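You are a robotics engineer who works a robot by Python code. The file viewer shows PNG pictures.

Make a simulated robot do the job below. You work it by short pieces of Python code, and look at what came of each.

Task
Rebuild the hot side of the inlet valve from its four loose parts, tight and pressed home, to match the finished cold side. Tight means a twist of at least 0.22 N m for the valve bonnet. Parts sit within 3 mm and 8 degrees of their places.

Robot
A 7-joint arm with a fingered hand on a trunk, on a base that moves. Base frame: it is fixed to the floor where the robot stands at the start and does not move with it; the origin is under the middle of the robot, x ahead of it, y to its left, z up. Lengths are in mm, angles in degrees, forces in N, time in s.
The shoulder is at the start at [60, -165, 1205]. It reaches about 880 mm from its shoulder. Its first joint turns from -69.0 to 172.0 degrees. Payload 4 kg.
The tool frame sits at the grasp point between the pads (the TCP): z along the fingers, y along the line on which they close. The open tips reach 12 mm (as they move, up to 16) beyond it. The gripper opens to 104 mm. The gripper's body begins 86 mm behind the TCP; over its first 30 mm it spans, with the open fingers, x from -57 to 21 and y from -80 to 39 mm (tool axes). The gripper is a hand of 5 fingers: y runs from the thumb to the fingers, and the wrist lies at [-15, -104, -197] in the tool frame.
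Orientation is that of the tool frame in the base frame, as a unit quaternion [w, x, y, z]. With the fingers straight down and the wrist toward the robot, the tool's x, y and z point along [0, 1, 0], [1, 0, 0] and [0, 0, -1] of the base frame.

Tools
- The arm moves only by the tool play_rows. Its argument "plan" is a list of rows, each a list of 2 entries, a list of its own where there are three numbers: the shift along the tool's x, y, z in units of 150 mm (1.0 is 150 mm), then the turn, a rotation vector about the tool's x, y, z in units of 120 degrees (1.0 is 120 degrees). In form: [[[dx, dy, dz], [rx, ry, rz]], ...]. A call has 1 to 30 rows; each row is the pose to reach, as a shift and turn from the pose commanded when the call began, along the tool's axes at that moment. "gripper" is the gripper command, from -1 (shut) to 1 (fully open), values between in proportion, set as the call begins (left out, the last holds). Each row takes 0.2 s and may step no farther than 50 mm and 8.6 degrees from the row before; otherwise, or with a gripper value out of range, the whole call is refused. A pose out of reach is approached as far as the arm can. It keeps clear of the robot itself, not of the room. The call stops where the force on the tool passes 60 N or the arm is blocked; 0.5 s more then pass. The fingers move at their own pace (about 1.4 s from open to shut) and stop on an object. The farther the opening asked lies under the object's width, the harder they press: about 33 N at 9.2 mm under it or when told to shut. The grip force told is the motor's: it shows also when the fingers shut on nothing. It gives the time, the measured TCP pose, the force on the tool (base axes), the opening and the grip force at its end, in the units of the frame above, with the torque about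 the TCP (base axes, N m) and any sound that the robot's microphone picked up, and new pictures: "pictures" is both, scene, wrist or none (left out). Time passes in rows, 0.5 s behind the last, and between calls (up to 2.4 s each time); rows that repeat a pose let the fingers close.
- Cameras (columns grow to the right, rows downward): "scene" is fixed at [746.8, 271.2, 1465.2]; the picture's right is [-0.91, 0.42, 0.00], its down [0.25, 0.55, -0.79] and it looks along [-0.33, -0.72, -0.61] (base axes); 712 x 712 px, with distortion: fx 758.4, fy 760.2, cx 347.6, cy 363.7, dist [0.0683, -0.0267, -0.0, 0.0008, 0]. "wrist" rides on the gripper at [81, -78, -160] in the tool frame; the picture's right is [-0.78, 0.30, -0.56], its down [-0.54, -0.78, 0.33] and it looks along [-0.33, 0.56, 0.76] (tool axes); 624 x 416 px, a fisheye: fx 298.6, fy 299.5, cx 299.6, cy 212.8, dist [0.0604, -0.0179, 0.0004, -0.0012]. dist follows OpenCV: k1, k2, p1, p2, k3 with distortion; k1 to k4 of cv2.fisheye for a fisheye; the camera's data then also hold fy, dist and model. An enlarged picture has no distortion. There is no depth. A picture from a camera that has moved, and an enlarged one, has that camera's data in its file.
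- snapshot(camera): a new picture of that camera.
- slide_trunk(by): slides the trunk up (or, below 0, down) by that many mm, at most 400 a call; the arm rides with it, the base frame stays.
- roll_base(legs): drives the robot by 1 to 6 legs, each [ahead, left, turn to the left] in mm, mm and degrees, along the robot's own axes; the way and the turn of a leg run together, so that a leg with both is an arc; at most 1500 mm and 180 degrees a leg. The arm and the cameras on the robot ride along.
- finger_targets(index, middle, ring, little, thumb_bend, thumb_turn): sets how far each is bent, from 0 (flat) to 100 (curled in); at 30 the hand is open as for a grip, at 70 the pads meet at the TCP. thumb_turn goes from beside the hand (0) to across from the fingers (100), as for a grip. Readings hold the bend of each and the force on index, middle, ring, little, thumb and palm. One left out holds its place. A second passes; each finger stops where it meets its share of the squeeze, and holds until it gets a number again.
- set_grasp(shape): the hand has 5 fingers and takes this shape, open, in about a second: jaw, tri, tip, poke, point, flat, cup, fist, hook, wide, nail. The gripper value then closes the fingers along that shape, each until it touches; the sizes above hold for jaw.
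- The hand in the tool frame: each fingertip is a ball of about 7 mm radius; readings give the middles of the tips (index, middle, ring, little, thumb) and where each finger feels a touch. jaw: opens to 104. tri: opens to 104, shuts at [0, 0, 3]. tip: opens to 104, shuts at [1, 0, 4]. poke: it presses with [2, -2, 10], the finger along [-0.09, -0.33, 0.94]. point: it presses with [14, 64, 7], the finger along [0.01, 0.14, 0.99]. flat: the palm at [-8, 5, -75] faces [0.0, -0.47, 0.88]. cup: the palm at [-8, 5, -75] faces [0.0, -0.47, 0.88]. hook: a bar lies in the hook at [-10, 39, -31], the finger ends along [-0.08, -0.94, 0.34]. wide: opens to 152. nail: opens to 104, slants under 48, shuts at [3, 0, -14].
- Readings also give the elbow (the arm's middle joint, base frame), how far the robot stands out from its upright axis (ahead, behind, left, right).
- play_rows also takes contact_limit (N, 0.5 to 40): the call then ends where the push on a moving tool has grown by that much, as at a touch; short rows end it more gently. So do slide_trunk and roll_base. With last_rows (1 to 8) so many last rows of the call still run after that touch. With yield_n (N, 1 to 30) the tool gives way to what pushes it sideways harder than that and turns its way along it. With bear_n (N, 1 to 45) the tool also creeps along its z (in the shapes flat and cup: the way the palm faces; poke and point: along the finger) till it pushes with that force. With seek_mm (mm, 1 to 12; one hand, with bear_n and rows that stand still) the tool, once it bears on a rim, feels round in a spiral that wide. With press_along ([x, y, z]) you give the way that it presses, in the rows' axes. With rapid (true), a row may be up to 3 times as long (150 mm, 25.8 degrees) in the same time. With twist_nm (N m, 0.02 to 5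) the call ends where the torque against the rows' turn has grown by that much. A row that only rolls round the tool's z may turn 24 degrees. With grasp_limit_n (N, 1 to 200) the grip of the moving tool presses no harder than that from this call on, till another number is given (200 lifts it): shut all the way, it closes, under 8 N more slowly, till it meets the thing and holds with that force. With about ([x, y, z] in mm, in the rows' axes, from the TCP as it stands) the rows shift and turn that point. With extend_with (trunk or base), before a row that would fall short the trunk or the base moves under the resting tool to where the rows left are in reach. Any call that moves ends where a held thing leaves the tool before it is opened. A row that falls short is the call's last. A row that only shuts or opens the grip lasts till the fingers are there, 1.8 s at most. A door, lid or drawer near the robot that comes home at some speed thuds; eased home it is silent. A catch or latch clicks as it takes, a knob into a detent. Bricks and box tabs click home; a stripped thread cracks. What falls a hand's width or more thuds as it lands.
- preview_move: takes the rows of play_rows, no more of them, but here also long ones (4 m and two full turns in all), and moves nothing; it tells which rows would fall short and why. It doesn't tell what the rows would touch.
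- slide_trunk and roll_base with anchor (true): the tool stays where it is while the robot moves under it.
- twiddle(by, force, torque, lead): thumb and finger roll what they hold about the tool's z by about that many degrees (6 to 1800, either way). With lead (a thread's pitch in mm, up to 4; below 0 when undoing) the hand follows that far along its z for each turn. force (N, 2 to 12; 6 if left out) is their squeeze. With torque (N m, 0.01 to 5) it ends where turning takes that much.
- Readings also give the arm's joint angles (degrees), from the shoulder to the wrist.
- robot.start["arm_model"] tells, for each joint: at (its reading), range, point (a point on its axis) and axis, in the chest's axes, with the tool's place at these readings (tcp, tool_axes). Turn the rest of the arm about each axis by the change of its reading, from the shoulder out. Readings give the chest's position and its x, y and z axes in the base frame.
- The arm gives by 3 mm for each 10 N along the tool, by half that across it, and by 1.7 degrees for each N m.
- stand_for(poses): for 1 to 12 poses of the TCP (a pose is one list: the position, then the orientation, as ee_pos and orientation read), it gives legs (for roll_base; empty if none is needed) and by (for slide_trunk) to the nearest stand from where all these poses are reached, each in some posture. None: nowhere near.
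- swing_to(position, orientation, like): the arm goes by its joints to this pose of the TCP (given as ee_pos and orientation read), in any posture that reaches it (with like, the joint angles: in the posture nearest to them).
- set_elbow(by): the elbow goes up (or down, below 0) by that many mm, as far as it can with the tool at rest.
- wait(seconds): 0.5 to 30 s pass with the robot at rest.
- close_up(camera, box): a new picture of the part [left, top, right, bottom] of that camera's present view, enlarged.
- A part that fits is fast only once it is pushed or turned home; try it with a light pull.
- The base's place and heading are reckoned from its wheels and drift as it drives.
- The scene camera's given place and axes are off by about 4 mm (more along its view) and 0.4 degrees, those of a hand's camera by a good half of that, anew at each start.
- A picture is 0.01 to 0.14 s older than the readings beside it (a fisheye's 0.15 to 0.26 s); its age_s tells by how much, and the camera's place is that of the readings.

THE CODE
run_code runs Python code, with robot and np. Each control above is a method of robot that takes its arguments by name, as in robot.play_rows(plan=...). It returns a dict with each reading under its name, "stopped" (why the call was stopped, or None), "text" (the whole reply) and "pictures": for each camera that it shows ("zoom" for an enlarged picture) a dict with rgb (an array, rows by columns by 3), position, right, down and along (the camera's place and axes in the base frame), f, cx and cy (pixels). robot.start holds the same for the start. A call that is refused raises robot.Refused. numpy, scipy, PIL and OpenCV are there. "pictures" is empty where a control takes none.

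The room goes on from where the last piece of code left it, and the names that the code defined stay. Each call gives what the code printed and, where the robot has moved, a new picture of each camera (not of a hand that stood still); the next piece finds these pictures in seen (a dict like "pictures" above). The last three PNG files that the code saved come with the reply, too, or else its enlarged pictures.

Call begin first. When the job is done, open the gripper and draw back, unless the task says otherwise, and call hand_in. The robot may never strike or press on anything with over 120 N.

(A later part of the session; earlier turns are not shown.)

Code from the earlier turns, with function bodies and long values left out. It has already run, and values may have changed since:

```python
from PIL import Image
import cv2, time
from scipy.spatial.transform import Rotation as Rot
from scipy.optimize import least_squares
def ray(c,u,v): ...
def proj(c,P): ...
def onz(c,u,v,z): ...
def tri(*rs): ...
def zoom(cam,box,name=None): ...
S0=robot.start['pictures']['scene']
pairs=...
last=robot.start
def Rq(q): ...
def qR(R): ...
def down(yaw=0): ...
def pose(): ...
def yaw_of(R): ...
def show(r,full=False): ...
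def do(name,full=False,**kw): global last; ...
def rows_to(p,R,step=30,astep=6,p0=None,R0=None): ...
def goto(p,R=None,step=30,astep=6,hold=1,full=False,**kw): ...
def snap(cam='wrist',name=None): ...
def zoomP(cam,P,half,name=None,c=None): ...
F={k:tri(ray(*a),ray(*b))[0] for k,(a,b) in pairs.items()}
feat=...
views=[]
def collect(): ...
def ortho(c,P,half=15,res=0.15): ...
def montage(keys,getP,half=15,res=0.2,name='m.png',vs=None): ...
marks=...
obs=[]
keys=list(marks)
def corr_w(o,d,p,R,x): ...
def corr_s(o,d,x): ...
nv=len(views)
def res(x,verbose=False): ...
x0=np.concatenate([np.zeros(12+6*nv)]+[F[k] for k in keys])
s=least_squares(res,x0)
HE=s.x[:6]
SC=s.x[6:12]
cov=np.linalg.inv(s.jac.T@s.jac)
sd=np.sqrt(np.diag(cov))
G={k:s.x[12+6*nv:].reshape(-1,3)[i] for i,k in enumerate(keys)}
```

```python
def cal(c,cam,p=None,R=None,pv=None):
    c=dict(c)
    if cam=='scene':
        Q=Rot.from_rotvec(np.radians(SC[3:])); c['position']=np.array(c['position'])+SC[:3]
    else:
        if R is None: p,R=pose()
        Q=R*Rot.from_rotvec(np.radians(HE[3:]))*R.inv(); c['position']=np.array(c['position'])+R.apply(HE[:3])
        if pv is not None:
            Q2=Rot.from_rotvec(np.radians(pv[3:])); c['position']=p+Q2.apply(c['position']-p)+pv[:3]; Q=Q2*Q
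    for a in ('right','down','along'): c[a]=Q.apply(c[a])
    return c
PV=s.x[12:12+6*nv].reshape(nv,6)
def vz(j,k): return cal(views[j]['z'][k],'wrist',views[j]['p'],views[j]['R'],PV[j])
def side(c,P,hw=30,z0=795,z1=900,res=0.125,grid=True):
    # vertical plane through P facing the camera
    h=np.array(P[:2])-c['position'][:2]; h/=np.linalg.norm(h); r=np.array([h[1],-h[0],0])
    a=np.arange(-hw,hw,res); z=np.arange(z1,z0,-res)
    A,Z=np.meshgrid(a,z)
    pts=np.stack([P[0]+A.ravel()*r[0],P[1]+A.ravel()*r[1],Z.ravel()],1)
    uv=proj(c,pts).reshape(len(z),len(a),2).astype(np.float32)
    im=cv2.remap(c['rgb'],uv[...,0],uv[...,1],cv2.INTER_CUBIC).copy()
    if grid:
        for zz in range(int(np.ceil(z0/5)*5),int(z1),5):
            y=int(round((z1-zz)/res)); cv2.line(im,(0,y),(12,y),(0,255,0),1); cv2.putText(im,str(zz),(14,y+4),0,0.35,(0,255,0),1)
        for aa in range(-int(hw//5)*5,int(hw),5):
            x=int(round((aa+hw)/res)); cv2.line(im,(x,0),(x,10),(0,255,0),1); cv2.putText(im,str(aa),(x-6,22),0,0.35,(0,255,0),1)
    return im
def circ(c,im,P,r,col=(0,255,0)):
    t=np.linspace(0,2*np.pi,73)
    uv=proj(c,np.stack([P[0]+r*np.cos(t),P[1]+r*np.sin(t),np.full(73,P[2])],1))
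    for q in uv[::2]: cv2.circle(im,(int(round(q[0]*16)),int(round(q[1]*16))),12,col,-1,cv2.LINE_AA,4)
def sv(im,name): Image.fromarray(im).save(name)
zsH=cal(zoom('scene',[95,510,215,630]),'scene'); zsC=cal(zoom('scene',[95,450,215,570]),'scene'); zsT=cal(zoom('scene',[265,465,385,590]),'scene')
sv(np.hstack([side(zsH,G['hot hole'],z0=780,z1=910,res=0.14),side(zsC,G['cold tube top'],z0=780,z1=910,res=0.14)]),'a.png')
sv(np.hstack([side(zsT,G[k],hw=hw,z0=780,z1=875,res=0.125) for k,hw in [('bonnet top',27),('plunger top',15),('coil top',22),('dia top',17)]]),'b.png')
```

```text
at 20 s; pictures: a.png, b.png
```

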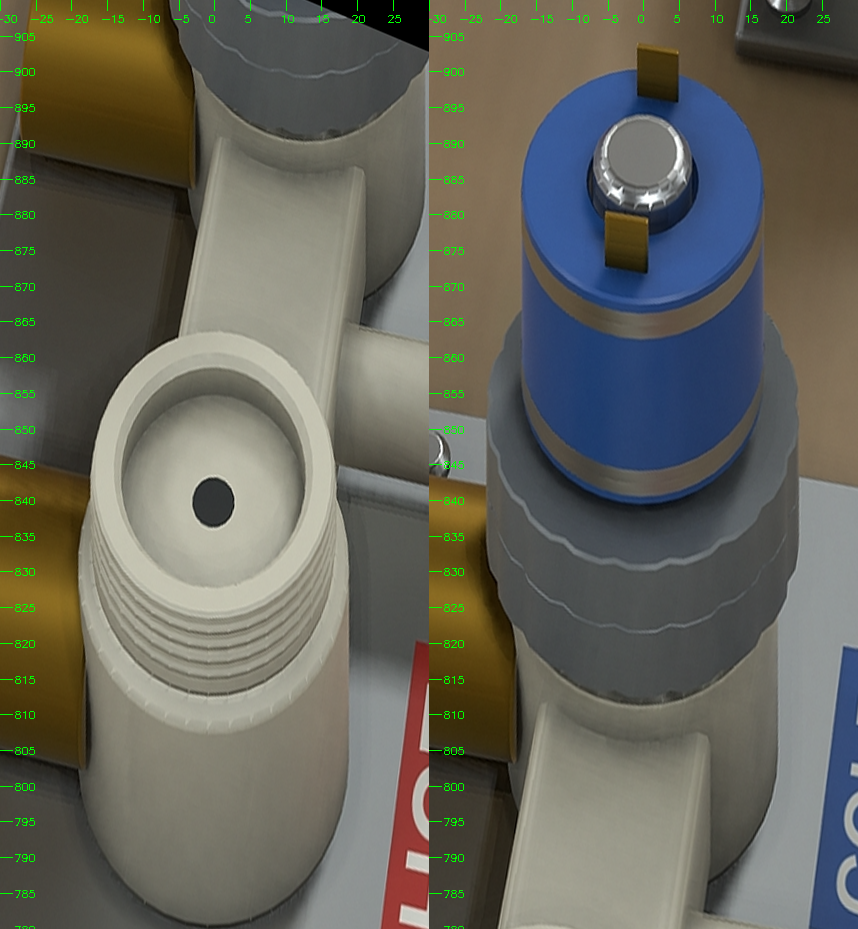

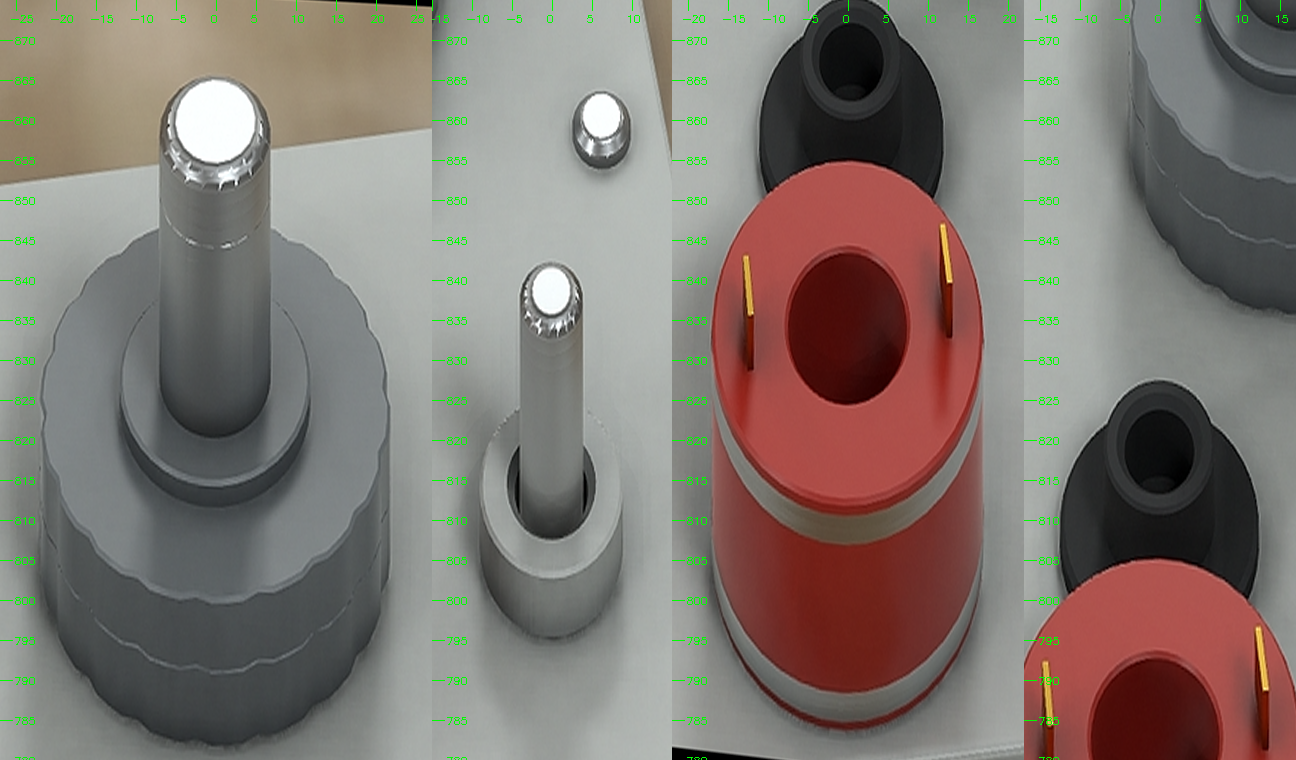

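```python
goto([630,-250,940],down(-15),gripper=-0.7,hold=3,full=True)
p,R=pose()
z1=cal(zoomP('scene',p+[0,0,30],70,'a.png'),'scene')
z2=cal(zoomP('wrist',p,52,'b.png'),'wrist')
H=G['hot hole']
for yw in (30,0,-15,-45,-75):
    print(yw,robot.preview_move(plan=rows_to([H[0],H[1],850],down(yw)))['text'].split('\n')[0])
```

```text
t 22.3 pos [629.9, -250.5, 941.8] yaw -15.3 z [-0.0, -0.003, -1.0] F [-1.0, 0.1, 0.4] M [0.02, 0.0, -0.02] w 17.3 g 0.0 stop None
t: 22.3
ee_pos: [629.9, -250.5, 941.8]
orientation: [0.001, 0.795, 0.607, -0.001]
wrist_force: [-1.0, 0.1, 0.4]
mean force: [0.22, 0.02, -0.12]
moment: [0.02, 0.0, -0.02]
width: 17.3
grasp_force: 0.0
shape: tip
bend: [64.0, 93.0, 95.0, 96.0, 64.0, 100.0]
finger forces: [0.0, 0.0, 0.1, 0.0, 0.0, 0.1]
fingertips: [[1.6, 15.0, 3.8], [-8.9, -4.2, -46.5], [-25.2, -6.4, -55.4], [-35.9, -8.9, -61.8], [-0.7, -15.6, 3.0]]
joint angles: [-59.2, 141.4, 30.5, 95.9, 65.4, -37.9, 87.6]
elbow: [301.8, -370.5, 1333.2]
joints allow a turn about the tool's z of: [30.0, -20.0]
trunk travel left (down, up): [-700.0, 210.0]
robot x, y, heading: [-1.9, 0.6, 0.2]
stands out: [674.0, 240.0, 240.0, 453.0]
chest position: [4.1, -4.3, 1206.1]
chest axes: [[1.0, 0.0, -0.0028], [0.0, 1.0, 0.0028], [0.0028, -0.0028, 1.0]]
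30 would fall short: row 4, 5, 6, 7, 8 (row 4: joint 1, 2 at its end (1 is at the shoulder); short by 8.0 mm and 2.0 degrees; another posture of the arm reaches the last pose; with extend_with the robot looks for a place from which the rows are in reach)
0 would fall short: row 3, 4, 5 (row 3: joint 1, 2 at its end (1 is at the shoulder); short by 26.0 mm and 3.0 degrees; another posture of the arm reaches the last pose; with extend_with the robot looks for a place from which the rows are in reach)
-15 would fall short: row 2, 3, 4, 5 (row 2: joint 1, 2 at its end (1 is at the shoulder); short by 3.0 mm and 0.0 degrees; another posture of the arm reaches the last pose; with extend_with the robot looks for a place from which the rows are in reach)
-45 would fall short: row 2, 3, 4, 5 (row 2: joint 1, 2 at its end (1 is at the shoulder); short by 12.0 mm and 3.0 degrees; another posture of the arm reaches the last pose; with extend_with the robot looks for a place from which the rows are in reach)
-75 would fall short: row 3, 4, 5, 6, 7, 8, 9, 10 (row 3: joint 1, 2 at its end (1 is at the shoulder); short by 7.0 mm and 3.0 degrees; another posture of the arm reaches the last pose; with extend_with the robot looks for a place from which the rows are in reach)
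at 22 s; pictures: scene, wrist, a.png, b.png
```

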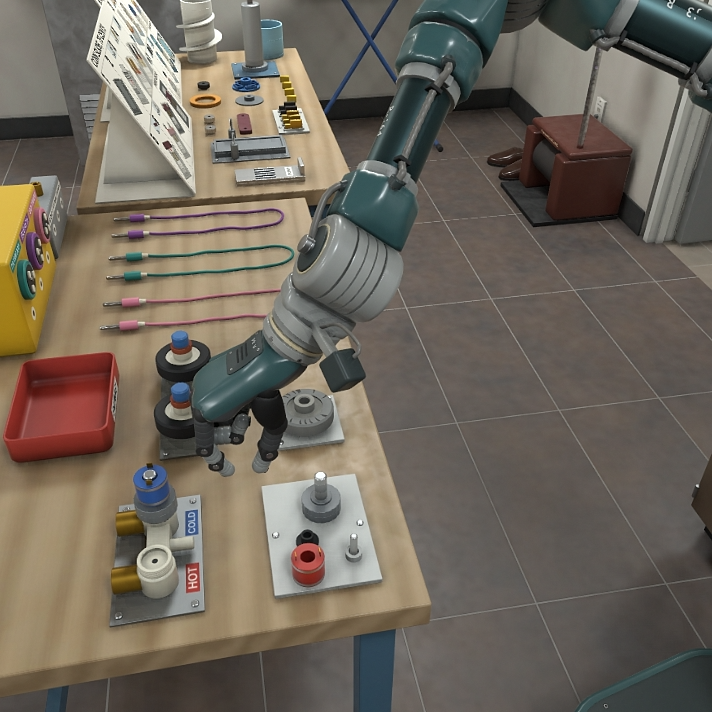

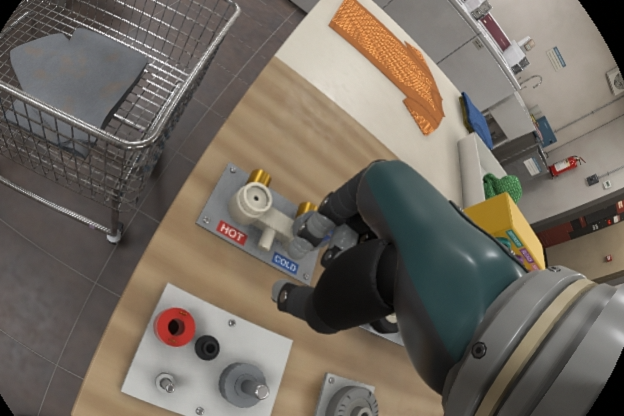

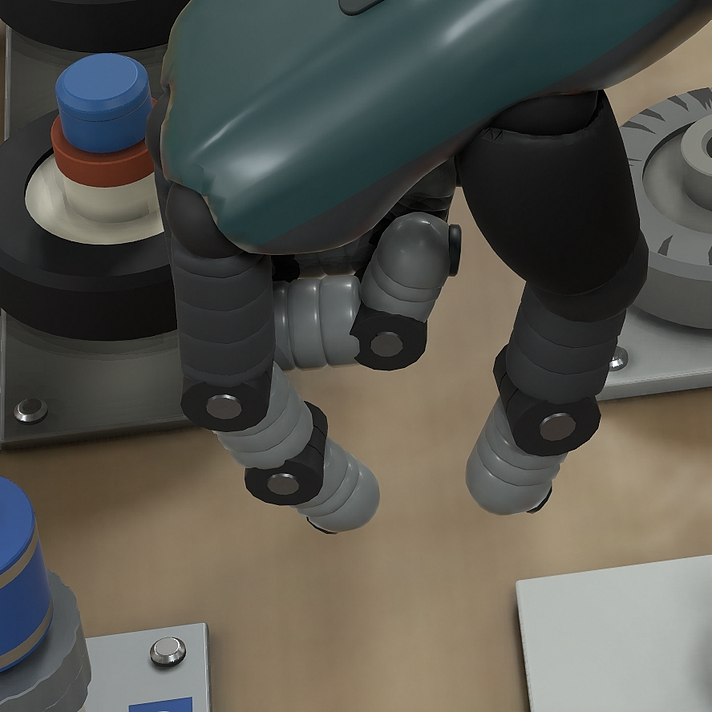

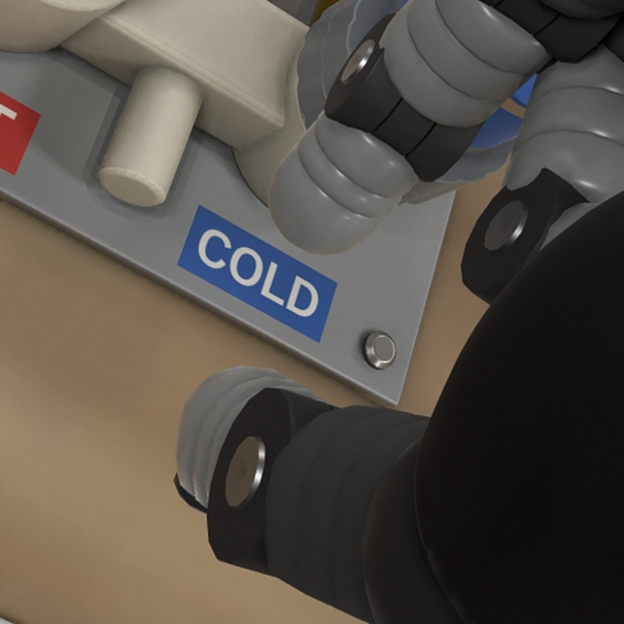

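```python
do('set_elbow',by=-150); print(last['joint angles'],last['elbow'])
do('slide_trunk',by=-80,anchor=True,full=True)
for yw in (45,30,0,-15,-45,-75):
    print(yw,robot.preview_move(plan=rows_to([H[0],H[1],850],down(yw)))['text'].split('\n')[0])
```

```text
t 23.4 pos [629.6, -250.1, 941.3] yaw -15.3 z [-0.0, -0.003, -1.0] F [0.2, -0.1, -0.1] M [0.01, 0.03, -0.02] w 17.3 g 0.1 stop None
[-66.2, 134.5, 43.4, 96.0, 62.0, -46.1, 81.8] [292.2, -399.8, 1293.4]
t 25.0 pos [629.5, -250.0, 941.7] yaw -15.3 z [-0.0, -0.003, -1.0] F [0.4, 0.6, 0.7] M [-0.02, 0.01, -0.01] w 17.3 g 0.0 stop None
t: 25.0
ee_pos: [629.5, -250.0, 941.7]
orientation: [0.001, 0.795, 0.607, -0.001]
wrist_force: [0.4, 0.6, 0.7]
moment: [-0.02, 0.01, -0.01]
width: 17.3
grasp_force: 0.0
shape: tip
bend: [64.0, 93.0, 95.0, 96.0, 64.0, 100.0]
finger forces: [0.0, 0.1, 0.0, 0.0, 0.0, 0.1]
fingertips: [[1.6, 15.0, 3.8], [-8.9, -4.2, -46.5], [-25.2, -6.4, -55.4], [-35.9, -8.9, -61.8], [-0.7, -15.6, 3.0]]
joint angles: [-57.3, 133.0, 45.7, 97.1, 72.5, -51.9, 72.3]
elbow: [271.2, -403.7, 1243.5]
trunk travel left (down, up): [-620.0, 290.0]
robot x, y, heading: [-1.9, 0.6, 0.2]
stands out: [674.0, 240.0, 240.0, 489.0]
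chest position: [2.5, -3.7, 1126.3]
chest axes: [[1.0, 0.0, -0.0027], [0.0, 1.0, 0.003], [0.0027, -0.003, 1.0]]
45 would fall short: row 9, 10, 11 (row 9: joint 1, 2, 5 at its end (1 is at the shoulder); short by 14.0 mm and 6.0 degrees; another posture of the arm reaches the last pose; with extend_with the robot looks for a place from which the rows are in reach)
30 would fall short: row 7, 8 (row 7: joint 1, 2 at its end (1 is at the shoulder); short by 15.0 mm and 5.0 degrees; another posture of the arm reaches the last pose; with extend_with the robot looks for a place from which the rows are in reach)
0 would fall short: row 5 (row 5: joint 1, 2 at its end (1 is at the shoulder); short by 29.0 mm and 3.0 degrees; another posture of the arm reaches the last pose; with extend_with the robot looks for a place from which the rows are in reach)
-15 would fall short: row 4, 5 (row 4: joint 1, 2 at its end (1 is at the shoulder); short by 9.0 mm and 0.0 degrees; another posture of the arm reaches the last pose; with extend_with the robot looks for a place from which the rows are in reach)
-45 would fall short: row 4, 5 (row 4: joint 1, 2 at its end (1 is at the shoulder); short by 29.0 mm and 6.0 degrees; another posture of the arm reaches the last pose; with extend_with the robot looks for a place from which the rows are in reach)
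-75 would fall short: row 5, 6, 7, 8, 9, 10 (row 5: joint 1, 2 at its end (1 is at the shoulder); short by 6.0 mm and 2.0 degrees; another posture of the arm reaches the last pose; with extend_with the robot looks for a place from which the rows are in reach)
at 25 s; pictures: scene, wrist
```

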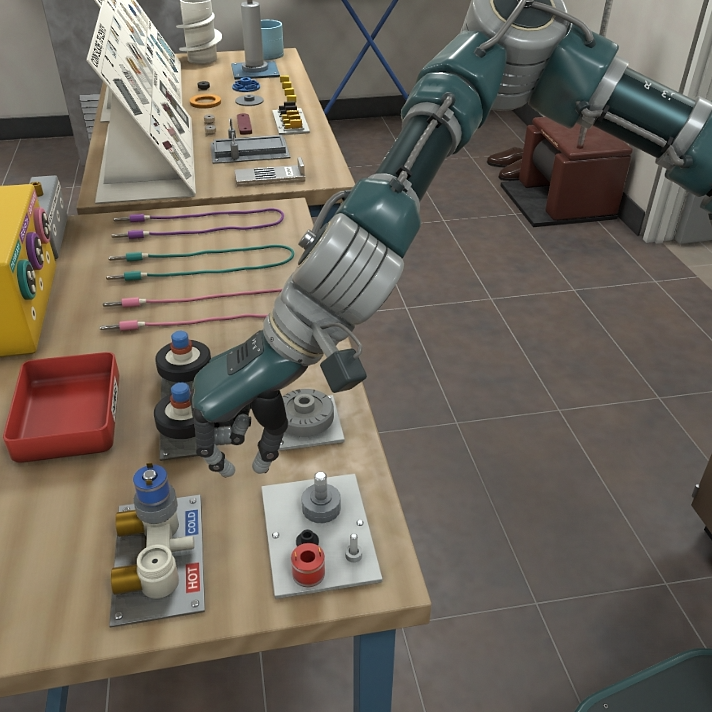

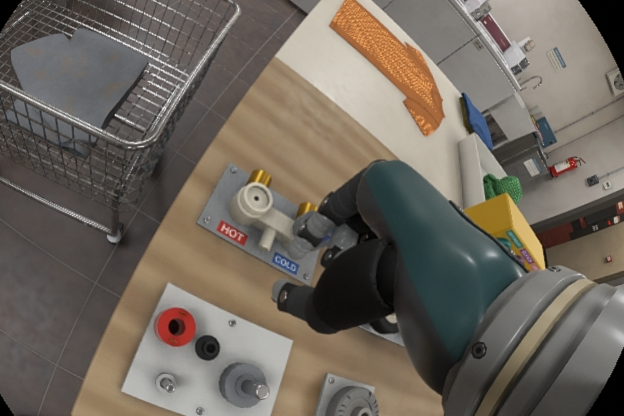

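```python
AM=robot.start['arm_model']
q0=np.array(AM['at']);pts=np.array(AM['point']);axs=np.array(AM['axis']);axs/=np.linalg.norm(axs,axis=1)[:,None];rng=np.array(AM['range'])
T0=np.array(AM['tcp']);TA=Rot.from_matrix(np.array(AM['tool_axes']).T)
def fk(q,chest=None):
    R=np.eye(3);t=np.zeros(3);J=[]
    for i in range(7):
        J.append(R@pts[i]+t)
        Ri=Rot.from_rotvec(axs[i]*np.radians(q[i]-q0[i])).as_matrix()
        t=t+R@(pts[i]-Ri@pts[i]);R=R@Ri
    if chest is None: chest=np.array(last['chest position'])
    C=np.array(last['chest axes']).T
    return C@(R@T0+t)+chest,Rot.from_matrix(C@R)*TA,np.array(J)@C.T+chest
p,R,J=fk(last['joint angles']);print(p,yaw_of(R),J)
mid=rng.mean(1);hr=(rng[:,1]-rng[:,0])/2
def ik(p,R,qi,chest=None):
    def f(q):
        pp,RR,J=fk(q,chest)
        return np.concatenate([pp-p,np.degrees((RR*R.inv()).as_rotvec())*3,0.3*((q-mid)/hr)**3])
    s=least_squares(f,np.clip(qi,rng[:,0]+1,rng[:,1]-1),bounds=(rng[:,0],rng[:,1]))
    return s.x,np.linalg.norm(s.fun[:6])
rs=np.random.RandomState(0)
sols=[]
for i in range(25):
    q,e=ik(np.array([H[0],H[1],860]),down(-15),rs.uniform(rng[:,0],rng[:,1]))
    if e<1 and not any(np.abs(q-a).max()<10 for a in sols):
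        sols.append(q);print(q.round(),fk(q)[2][3].round(),np.abs((q-mid)/hr).max())
```

```text
[ 628.29 -246.29  942.66] -15.221157625986052 [[  61.5   -94.3  1126.17]
 [  61.45 -164.3  1126.2 ]
 [ 120.12 -238.94 1163.75]
 [ 273.2  -403.11 1245.18]
 [ 362.41 -357.63 1215.82]
 [ 523.44 -232.59 1139.73]
 [ 555.37 -241.4  1095.85]]
[  88.   41.  -99.   67. -117.   54. -126.] [ 333. -370. 1113.] 0.7335139497962425
[ 73. -23.  72.  67. 126.  61. 150.] [ 370.  -49. 1040.] 0.9999999999999937
[102. -19. 126.  67.  92.  34. 137.] [ 384.  -71. 1182.] 0.9480270852215249
[ 72.  39. -70.  67.  49. -65.  45.] [ 325. -365. 1048.] 0.5651892721818632
at 25 s; pictures: none, as the robot has not moved
```

```python
goto([560,-280,1080],down(-15))
qa,e=ik(np.array([560,-280,1080.]),down(-15),np.array([72,39,-70,67,49,-65,45.]));print(qa,e,last['joint angles'])
qb=np.array(last['joint angles'])
for t in np.linspace(0,1,7):
    pp,RR,J=fk(qb+(qa-qb)*t);print(pp.round(),J[3].round(),RR.apply([0,0,1]))
```

```text
t 26.8 pos [561.8, -279.9, 1078.6] yaw -14.8 z [0.002, 0.001, -1.0] F [0.1, -0.6, -0.3] M [-0.01, 0.05, 0.01] w 17.3 g 0.1 stop None
[108.81  64.06 -87.11 104.79  72.64 -85.68  54.44] 0.00020114424034087017 [-36.6, 122.6, 47.7, 105.0, 85.2, -67.4, 58.5]
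[ 560. -277. 1081.] [ 189. -442. 1275.] [ 0. -0. -1.]
[ 516. -401. 1102.] [ 109. -474. 1259.] [ 0.05  0.01 -1.  ]
[ 478. -460. 1076.] [  65. -495. 1206.] [ 0.07  0.11 -0.99]
[ 476. -453. 1035.] [  69. -504. 1148.] [ 0.06  0.23 -0.97]
[ 506. -398. 1016.] [ 113. -500. 1113.] [ 0.02  0.29 -0.96]
[ 539. -328. 1033.] [ 174. -485. 1124.] [-0.02  0.22 -0.98]
[ 560. -280. 1080.] [ 219. -461. 1180.] [ 0.  0. -1.]
at 27 s; pictures: scene, wrist
```

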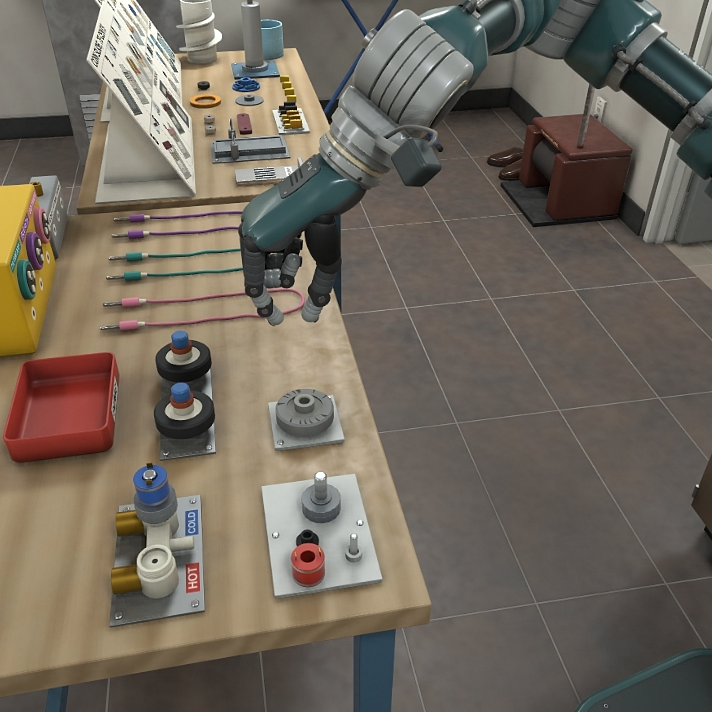

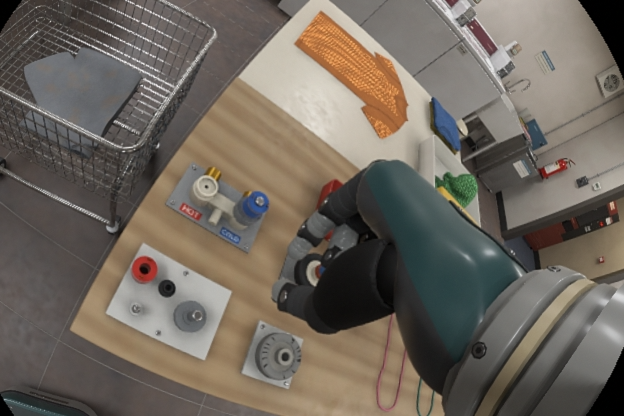

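```python
try:
    do('swing_to',position=[560,-280,1080],orientation=qR(down(-15)),like=qa.tolist(),full=True)
except robot.Refused as e: print('refused',e)
for P_ in (H,G['plunger top']):
  for yw in (45,0,-15,-45,-75):
    print(yw,robot.preview_move(plan=rows_to([P_[0],P_[1],840],down(yw)))['text'].split('\n')[0])
```

```text
t 32.2 pos [559.6, -278.7, 1080.8] yaw -14.9 z [0.003, -0.0, -1.0] F [-0.7, 0.2, 0.0] M [0.0, 0.01, -0.02] w 17.3 g 0.0 stop None
t: 32.2
ee_pos: [559.6, -278.7, 1080.8]
orientation: [0.001, 0.793, 0.61, 0.001]
wrist_force: [-0.7, 0.2, 0.0]
moment: [0.0, 0.01, -0.02]
width: 17.3
grasp_force: 0.0
shape: tip
bend: [64.0, 93.0, 95.0, 96.0, 64.0, 100.0]
finger forces: [0.0, 0.0, 0.0, 0.0, 0.0, 0.1]
fingertips: [[1.6, 15.0, 3.8], [-8.9, -4.2, -46.5], [-25.2, -6.4, -55.4], [-35.9, -8.9, -61.8], [-0.7, -15.6, 3.0]]
joint angles: [84.1, 61.5, -58.7, 107.1, 63.0, -94.6, 52.1]
elbow: [236.2, -456.7, 1138.5]
trunk travel left (down, up): [-620.0, 290.0]
robot x, y, heading: [-1.9, 0.6, 0.2]
stands out: [604.0, 240.0, 240.0, 536.0]
chest position: [2.7, -4.2, 1146.7]
chest axes: [[1.0, 0.0, -0.0022], [0.0, 1.0, 0.0034], [0.0022, -0.0034, 1.0]]
45 every row is in reach
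0 every row is in reach
-15 every row is in reach
-45 every row is in reach
-75 every row is in reach
45 every row is in reach
0 every row is in reach
-15 every row is in reach
-45 every row is in reach
-75 every row is in reach
at 32 s; pictures: scene, wrist
```

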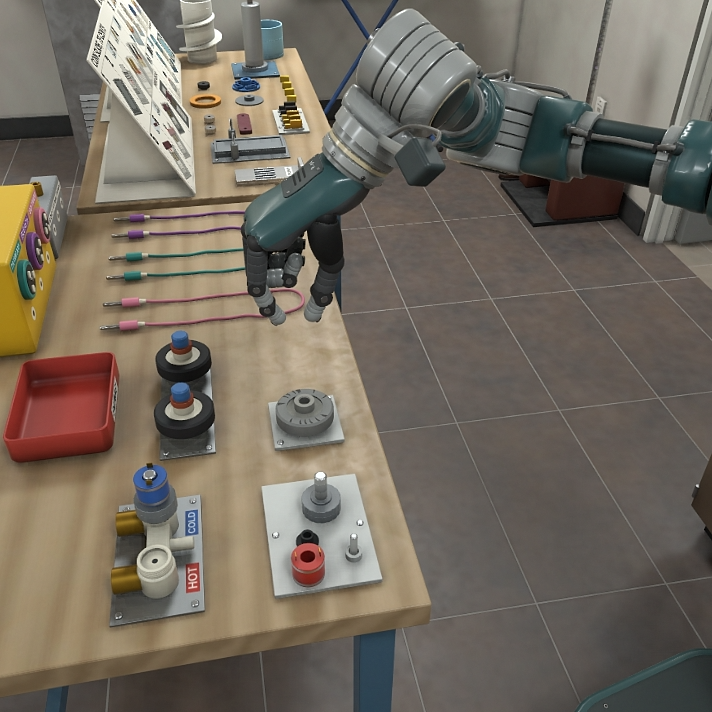

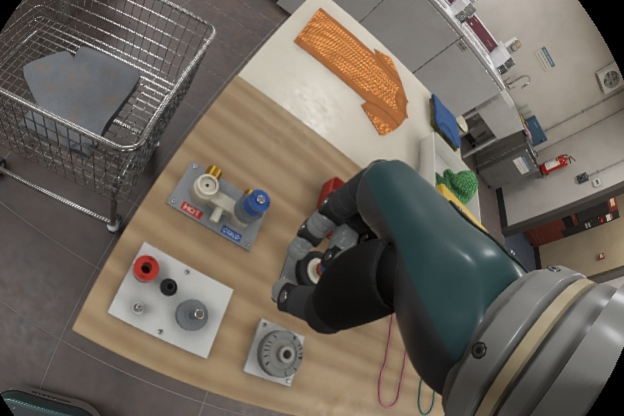

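```python
goto([648,-225,900],down(-15)); 
goto([648,-225,825],down(-15),step=15,hold=2)
print(last['joint angles'],last['elbow'])
c=cal(snap(),'wrist'); 
zA=cal(zoomP('scene',pose()[0]+[0,0,10],60,'a.png'),'scene')
r=goto([648,-225,803],down(-15),step=1.0,contact_limit=2,full=True)
do('wait',seconds=0.5,full=True)
```

```text
t 34.5 pos [649.4, -226.5, 899.6] yaw -15.0 z [0.0, 0.0, -1.0] F [-0.3, -0.3, 0.5] M [0.01, 0.01, -0.01] w 17.3 g 0.0 stop None
t 36.1 pos [646.2, -224.5, 824.4] yaw -15.0 z [0.0, 0.0, -1.0] F [-0.6, 0.0, 0.0] M [0.0, 0.04, 0.01] w 17.3 g 0.2 stop None
[62.4, 46.9, -70.8, 89.7, 39.4, -68.4, 61.8] [281.3, -399.7, 1038.4]
t 39.4 pos [647.5, -224.4, 813.2] yaw -15.0 z [-0.001, 0.002, -1.0] F [-0.5, 0.0, 1.8] M [0.02, -0.02, -0.03] w 17.3 g 0.1 stop stopped in row 14: the force on the tool changed by as much as was asked; the commanded pose now lies on the row's line, as far along as the tool got
t: 39.4
ee_pos: [647.5, -224.4, 813.2]
orientation: [-0.001, 0.793, 0.609, 0.0]
wrist_force: [-0.5, 0.0, 1.8]
moment: [0.02, -0.02, -0.03]
width: 17.3
grasp_force: 0.1
shape: tip
bend: [64.0, 93.0, 95.0, 96.0, 64.0, 100.0]
finger forces: [0.1, 0.1, 0.1, 0.0, 1.1, 0.0]
fingertips: [[1.6, 15.0, 3.8], [-8.9, -4.2, -46.5], [-25.2, -6.4, -55.4], [-35.9, -8.9, -61.8], [-0.7, -15.6, 3.0]]
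touch: [-, -, -, -, [3.7, -19.3, 12.1]]
joint angles: [61.4, 46.3, -70.9, 88.5, 38.5, -67.1, 61.9]
elbow: [281.2, -399.5, 1032.1]
joints allow a turn about the tool's z of: [110.0, -120.0]
trunk travel left (down, up): [-642.0, 268.0]
robot x, y, heading: [-1.9, 0.6, 0.2]
stands out: [692.0, 240.0, 240.0, 477.0]
chest position: [3.7, -3.4, 1146.6]
chest axes: [[1.0, 0.0, -0.0026], [0.0, 1.0, 0.0029], [0.0026, -0.0029, 1.0]]
stopped in row 14: the force on the tool changed by as much as was asked; the commanded pose now lies on the row's line, as far along as the tool got
t 39.9 pos [647.5, -224.4, 813.2] yaw -15.0 z [0.0, 0.0, -1.0] F [-0.2, 0.1, 1.9] M [0.01, 0.01, -0.03] w 17.3 g 0.0 stop None
t: 39.9
ee_pos: [647.5, -224.4, 813.2]
orientation: [0.0, 0.793, 0.609, 0.0]
wrist_force: [-0.2, 0.1, 1.9]
mean force: [-0.35, -0.26, 0.44]
moment: [0.01, 0.01, -0.03]
width: 17.3
grasp_force: 0.0
shape: tip
bend: [64.0, 93.0, 95.0, 96.0, 64.0, 100.0]
finger forces: [0.0, 0.1, 0.0, 0.1, 1.0, 0.0]
fingertips: [[1.6, 15.0, 3.8], [-8.9, -4.2, -46.5], [-25.2, -6.4, -55.4], [-35.9, -8.9, -61.8], [-0.7, -15.6, 3.0]]
touch: [-, -, -, -, [5.0, -20.0, 12.3]]
joint angles: [61.4, 46.3, -70.9, 88.5, 38.5, -67.1, 61.9]
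elbow: [281.2, -399.5, 1032.1]
trunk travel left (down, up): [-642.0, 268.0]
robot x, y, heading: [-1.9, 0.6, 0.2]
stands out: [692.0, 240.0, 240.0, 477.0]
chest position: [3.7, -3.4, 1146.6]
chest axes: [[1.0, 0.0, -0.0026], [0.0, 1.0, 0.0029], [0.0026, -0.0029, 1.0]]
at 40 s; pictures: scene, wrist, a.png
```

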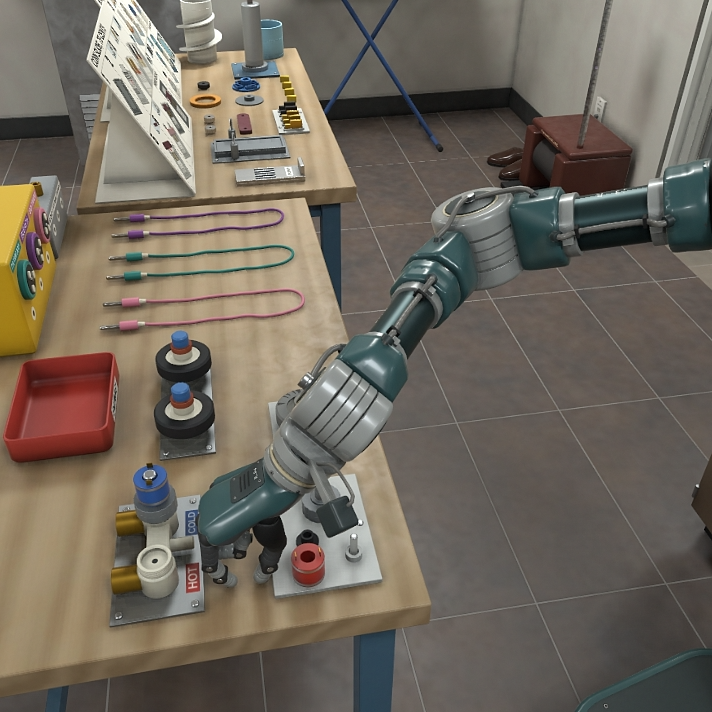

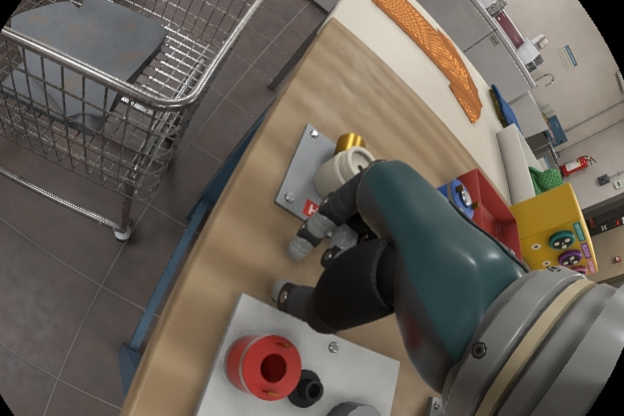

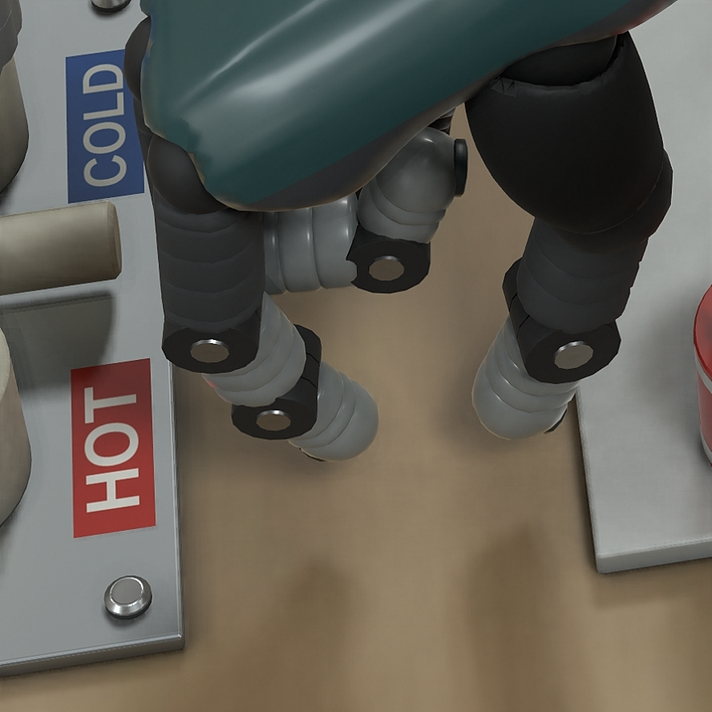

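```python
from scipy.ndimage import map_coordinates, gaussian_filter
from scipy.optimize import minimize
def fitcirc(c,P,r,arc=None,sign=0,search=2.5,fitr=False,chan=None):
    # horizontal circle of radius r at height P[2]: maximise the radial edge strength
    img=c['rgb'].astype(float); g=img.mean(2) if chan is None else chan(img)
    g=gaussian_filter(np.log(g+10) if chan is None else g,1.0)
    t=np.radians(np.arange(0,360,4) if arc is None else np.arange(arc[0],arc[1],3))
    U=np.stack([np.cos(t),np.sin(t),0*t],1)
    def sc(x):
        rr=r+(x[2] if fitr else 0)
        C=np.array([P[0]+x[0],P[1]+x[1],P[2]])
        a=proj(c,C+U*(rr+0.2));b=proj(c,C+U*(rr-0.2))
        d=map_coordinates(g,a.T[::-1],order=1,mode='nearest')-map_coordinates(g,b.T[::-1],order=1,mode='nearest')
        d=np.abs(d) if sign==0 else np.maximum(d*sign,0)
        return -np.sqrt(d).mean()
    gs=np.arange(-search,search+.01,0.25)
    best=min(((sc([a,b,0]),a,b) for a in gs for b in gs))
    x0=np.array([best[1],best[2],0.]); 
    o=minimize(sc,x0,method='Nelder-Mead',options={'initial_simplex':np.vstack([x0,x0+0.2*np.eye(3)]),'xatol':0.01})
    return np.array([P[0]+o.x[0],P[1]+o.x[1],P[2]]),r+(o.x[2] if fitr else 0)
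def wz(P,half=52,name=None): return cal(zoomP('wrist',P,half,name),'wrist')
def sz(P,half=60,name=None):
    u,v=proj(cal(S0,'scene'),P)[0]
    return cal(zoom('scene',[u-half,v-half,u+half,v+half],name),'scene')
def settle(p,R=None,tol=0.4,n=3,**kw):
    for i in range(n):
        goto(p,R,hold=2,**kw); kw.pop('gripper',None)
        if np.linalg.norm(pose()[0]-p)<tol or last['stopped']: break
YW=-17
goto([648,-225,895],down(YW),step=20)
D=G['dia top']
settle([D[0],D[1],890],down(YW),gripper=-0.55)
z=wz(D); im=z['rgb'].copy()
C,r=fitcirc(z,D,4.3,sign=1,fitr=True);print(C,r);circ(z,im,C,r)
C,r=fitcirc(z,[D[0],D[1],809],12.2,sign=1,fitr=True);print(C,r);circ(z,im,C,r)
sv(im,'a.png'); print(last['fingertips'])
```

```text
t 41.6 pos [647.0, -226.4, 895.0] yaw -17.1 z [-0.003, 0.0, -1.0] F [-0.8, -0.6, -0.2] M [0.0, -0.01, -0.01] w 17.4 g 0.0 stop None
t 42.7 pos [571.3, -240.6, 888.9] yaw -17.0 z [-0.004, 0.002, -1.0] F [-0.3, -0.9, 0.1] M [0.0, 0.0, 0.04] w 20.7 g 0.0 stop None
t 43.3 pos [572.7, -243.2, 891.2] yaw -16.8 z [0.004, -0.002, -1.0] F [-0.5, -0.1, 0.7] M [0.0, 0.01, 0.03] w 20.7 g 0.0 stop None
t 44.0 pos [572.2, -243.5, 890.1] yaw -17.4 z [0.006, -0.001, -1.0] F [-0.6, 0.2, 0.6] M [-0.04, 0.03, 0.04] w 20.7 g 0.0 stop None
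[ 571.36 -243.05  819.41] 4.31752851255795
[ 571.42 -243.2   809.  ] 12.72342697057064
[[-0.5, 18.2, 4.2], [-8.9, -4.2, -46.5], [-25.2, -6.4, -55.4], [-35.9, -8.9, -61.8], [-0.3, -18.7, 2.6]]
at 44 s; pictures: scene, wrist, a.png
```

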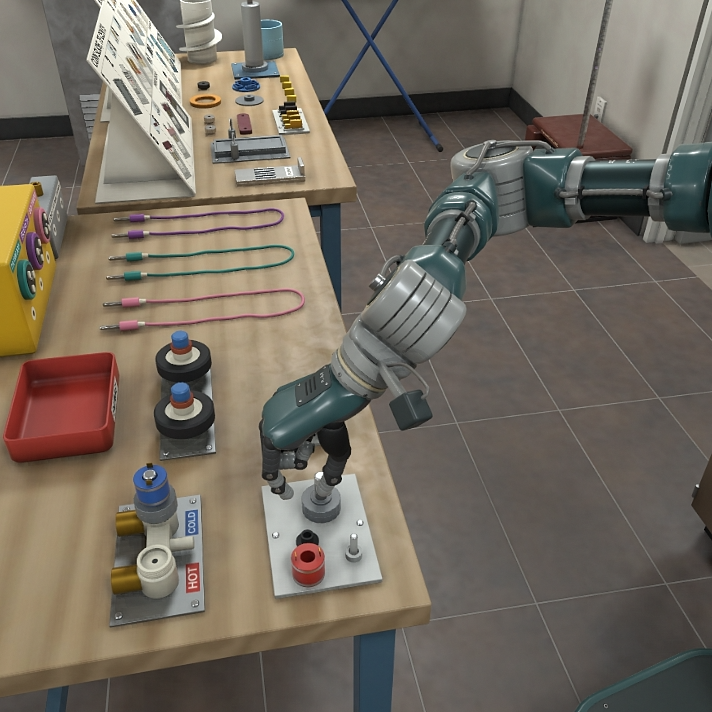

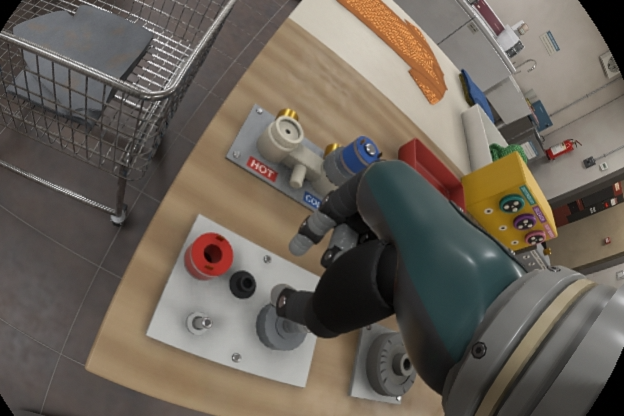

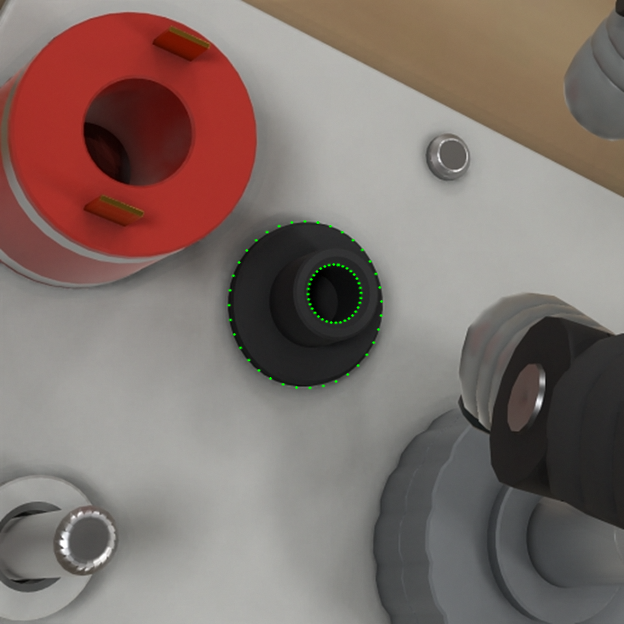

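```python
YW=-9
D=np.array([571.4,-243.0,819.4])
goto([D[0],D[1],865],down(YW),step=15,hold=2)
goto([D[0],D[1],835],down(YW),step=5,hold=2,contact_limit=3)
def fitdia(z,D):
    C,r=fitcirc(z,D,4.3,sign=1); return C
z=wz(D,name='a.png'); C=fitdia(z,D); p,R=pose(); print(C,'in tool',R.inv().apply(C-p))
zs=sz(D+[0,0,10],name='b.png')
```

```text
t 44.9 pos [570.5, -242.7, 864.4] yaw -8.9 z [-0.011, 0.001, -1.0] F [-0.3, 0.3, 0.2] M [-0.03, -0.01, 0.01] w 20.7 g 0.1 stop None
t 46.7 pos [571.5, -243.2, 834.1] yaw -8.9 z [0.003, -0.003, -1.0] F [0.2, -0.9, 0.9] M [-0.01, -0.02, 0.0] w 20.7 g 0.2 stop None
[ 571.29 -242.6   819.4 ] in tool [ 0.6  -0.34 14.7 ]
at 47 s; pictures: scene, wrist, a.png, b.png
```

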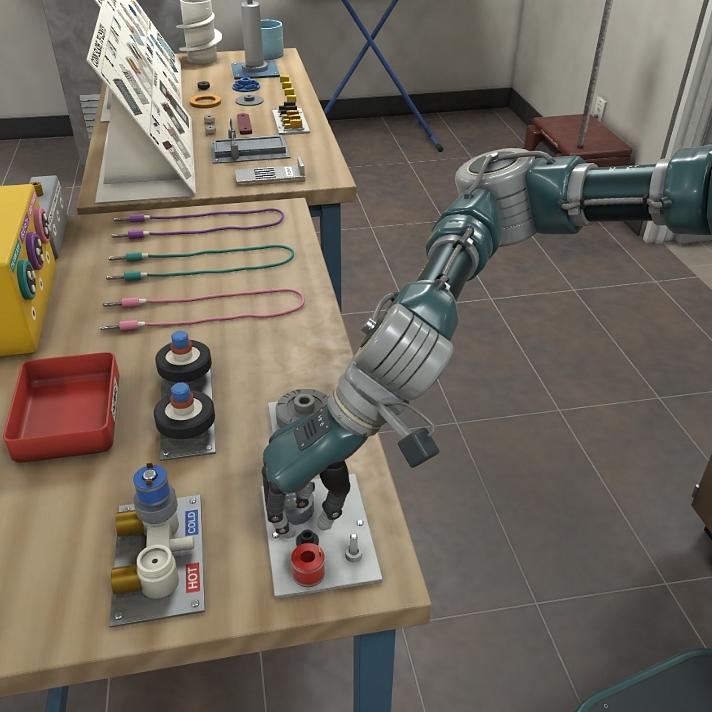

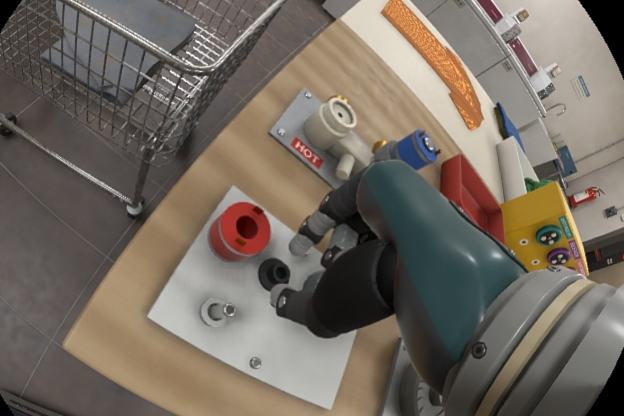

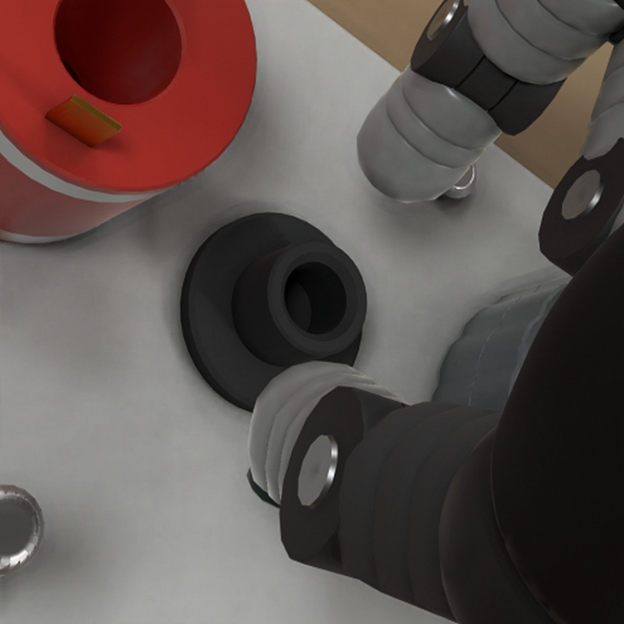

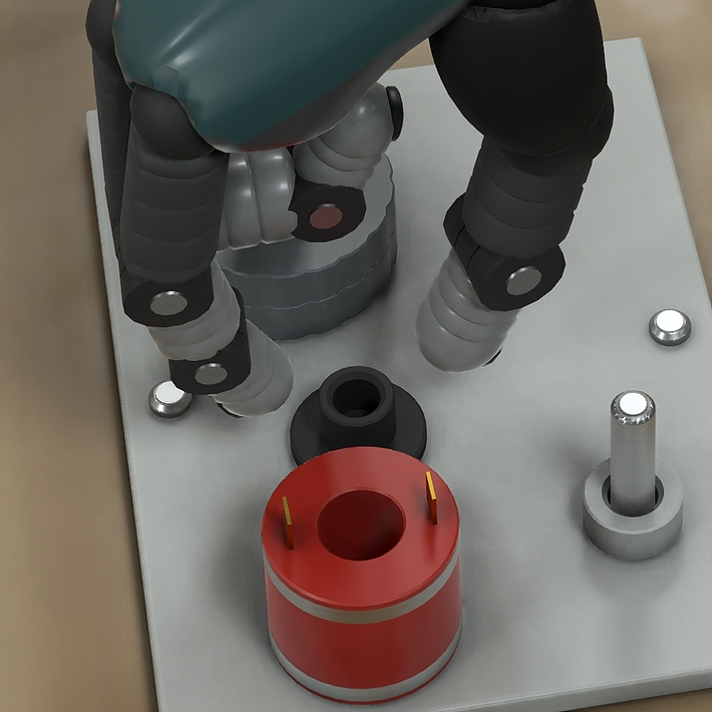

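```python
def rel(dp,step=2,hold=2,drot=None,**kw):
    # relative move (base axes) from the commanded pose
    p,R=pose()
    R2=R if drot is None else Rot.from_rotvec(np.radians(drot))*R
    return goto(p+np.array(dp,float),R2,step=step,hold=hold,**kw)
def still(n=3,**kw): return do('play_rows',plan=[[[0,0,0],[0,0,0]]]*n,**kw)
def fing(): print('tips',last['fingertips'][0],last['fingertips'][4],'ff',last['finger forces'],'touch',last.get('touch'),'meanF',last.get('mean force'), last.get('sound'))
rel([0,0.3,820.8-834.1],step=1.5,contact_limit=2); fing()
z=wz(D,name='a.png'); C=fitdia(z,D); p,R=pose(); print(C,'in tool',R.inv().apply(C-p))
zs=sz(D+[0,0,10],name='b.png')
```

```text
t 49.1 pos [571.7, -243.1, 822.2] yaw -8.9 z [0.003, -0.003, -1.0] F [0.3, -0.8, 0.8] M [0.0, 0.05, 0.05] w 20.7 g 0.0 stop None
tips [-0.5, 18.2, 4.2] [-0.3, -18.7, 2.6] ff [0.0, 0.0, 0.0, 0.0, 0.0, 0.1] touch None meanF [0.35, 0.17, 0.3] None
[ 570.89 -241.58  819.4 ] in tool [ 1.38 -1.05  2.79]
at 49 s; pictures: scene, wrist, a.png, b.png
```

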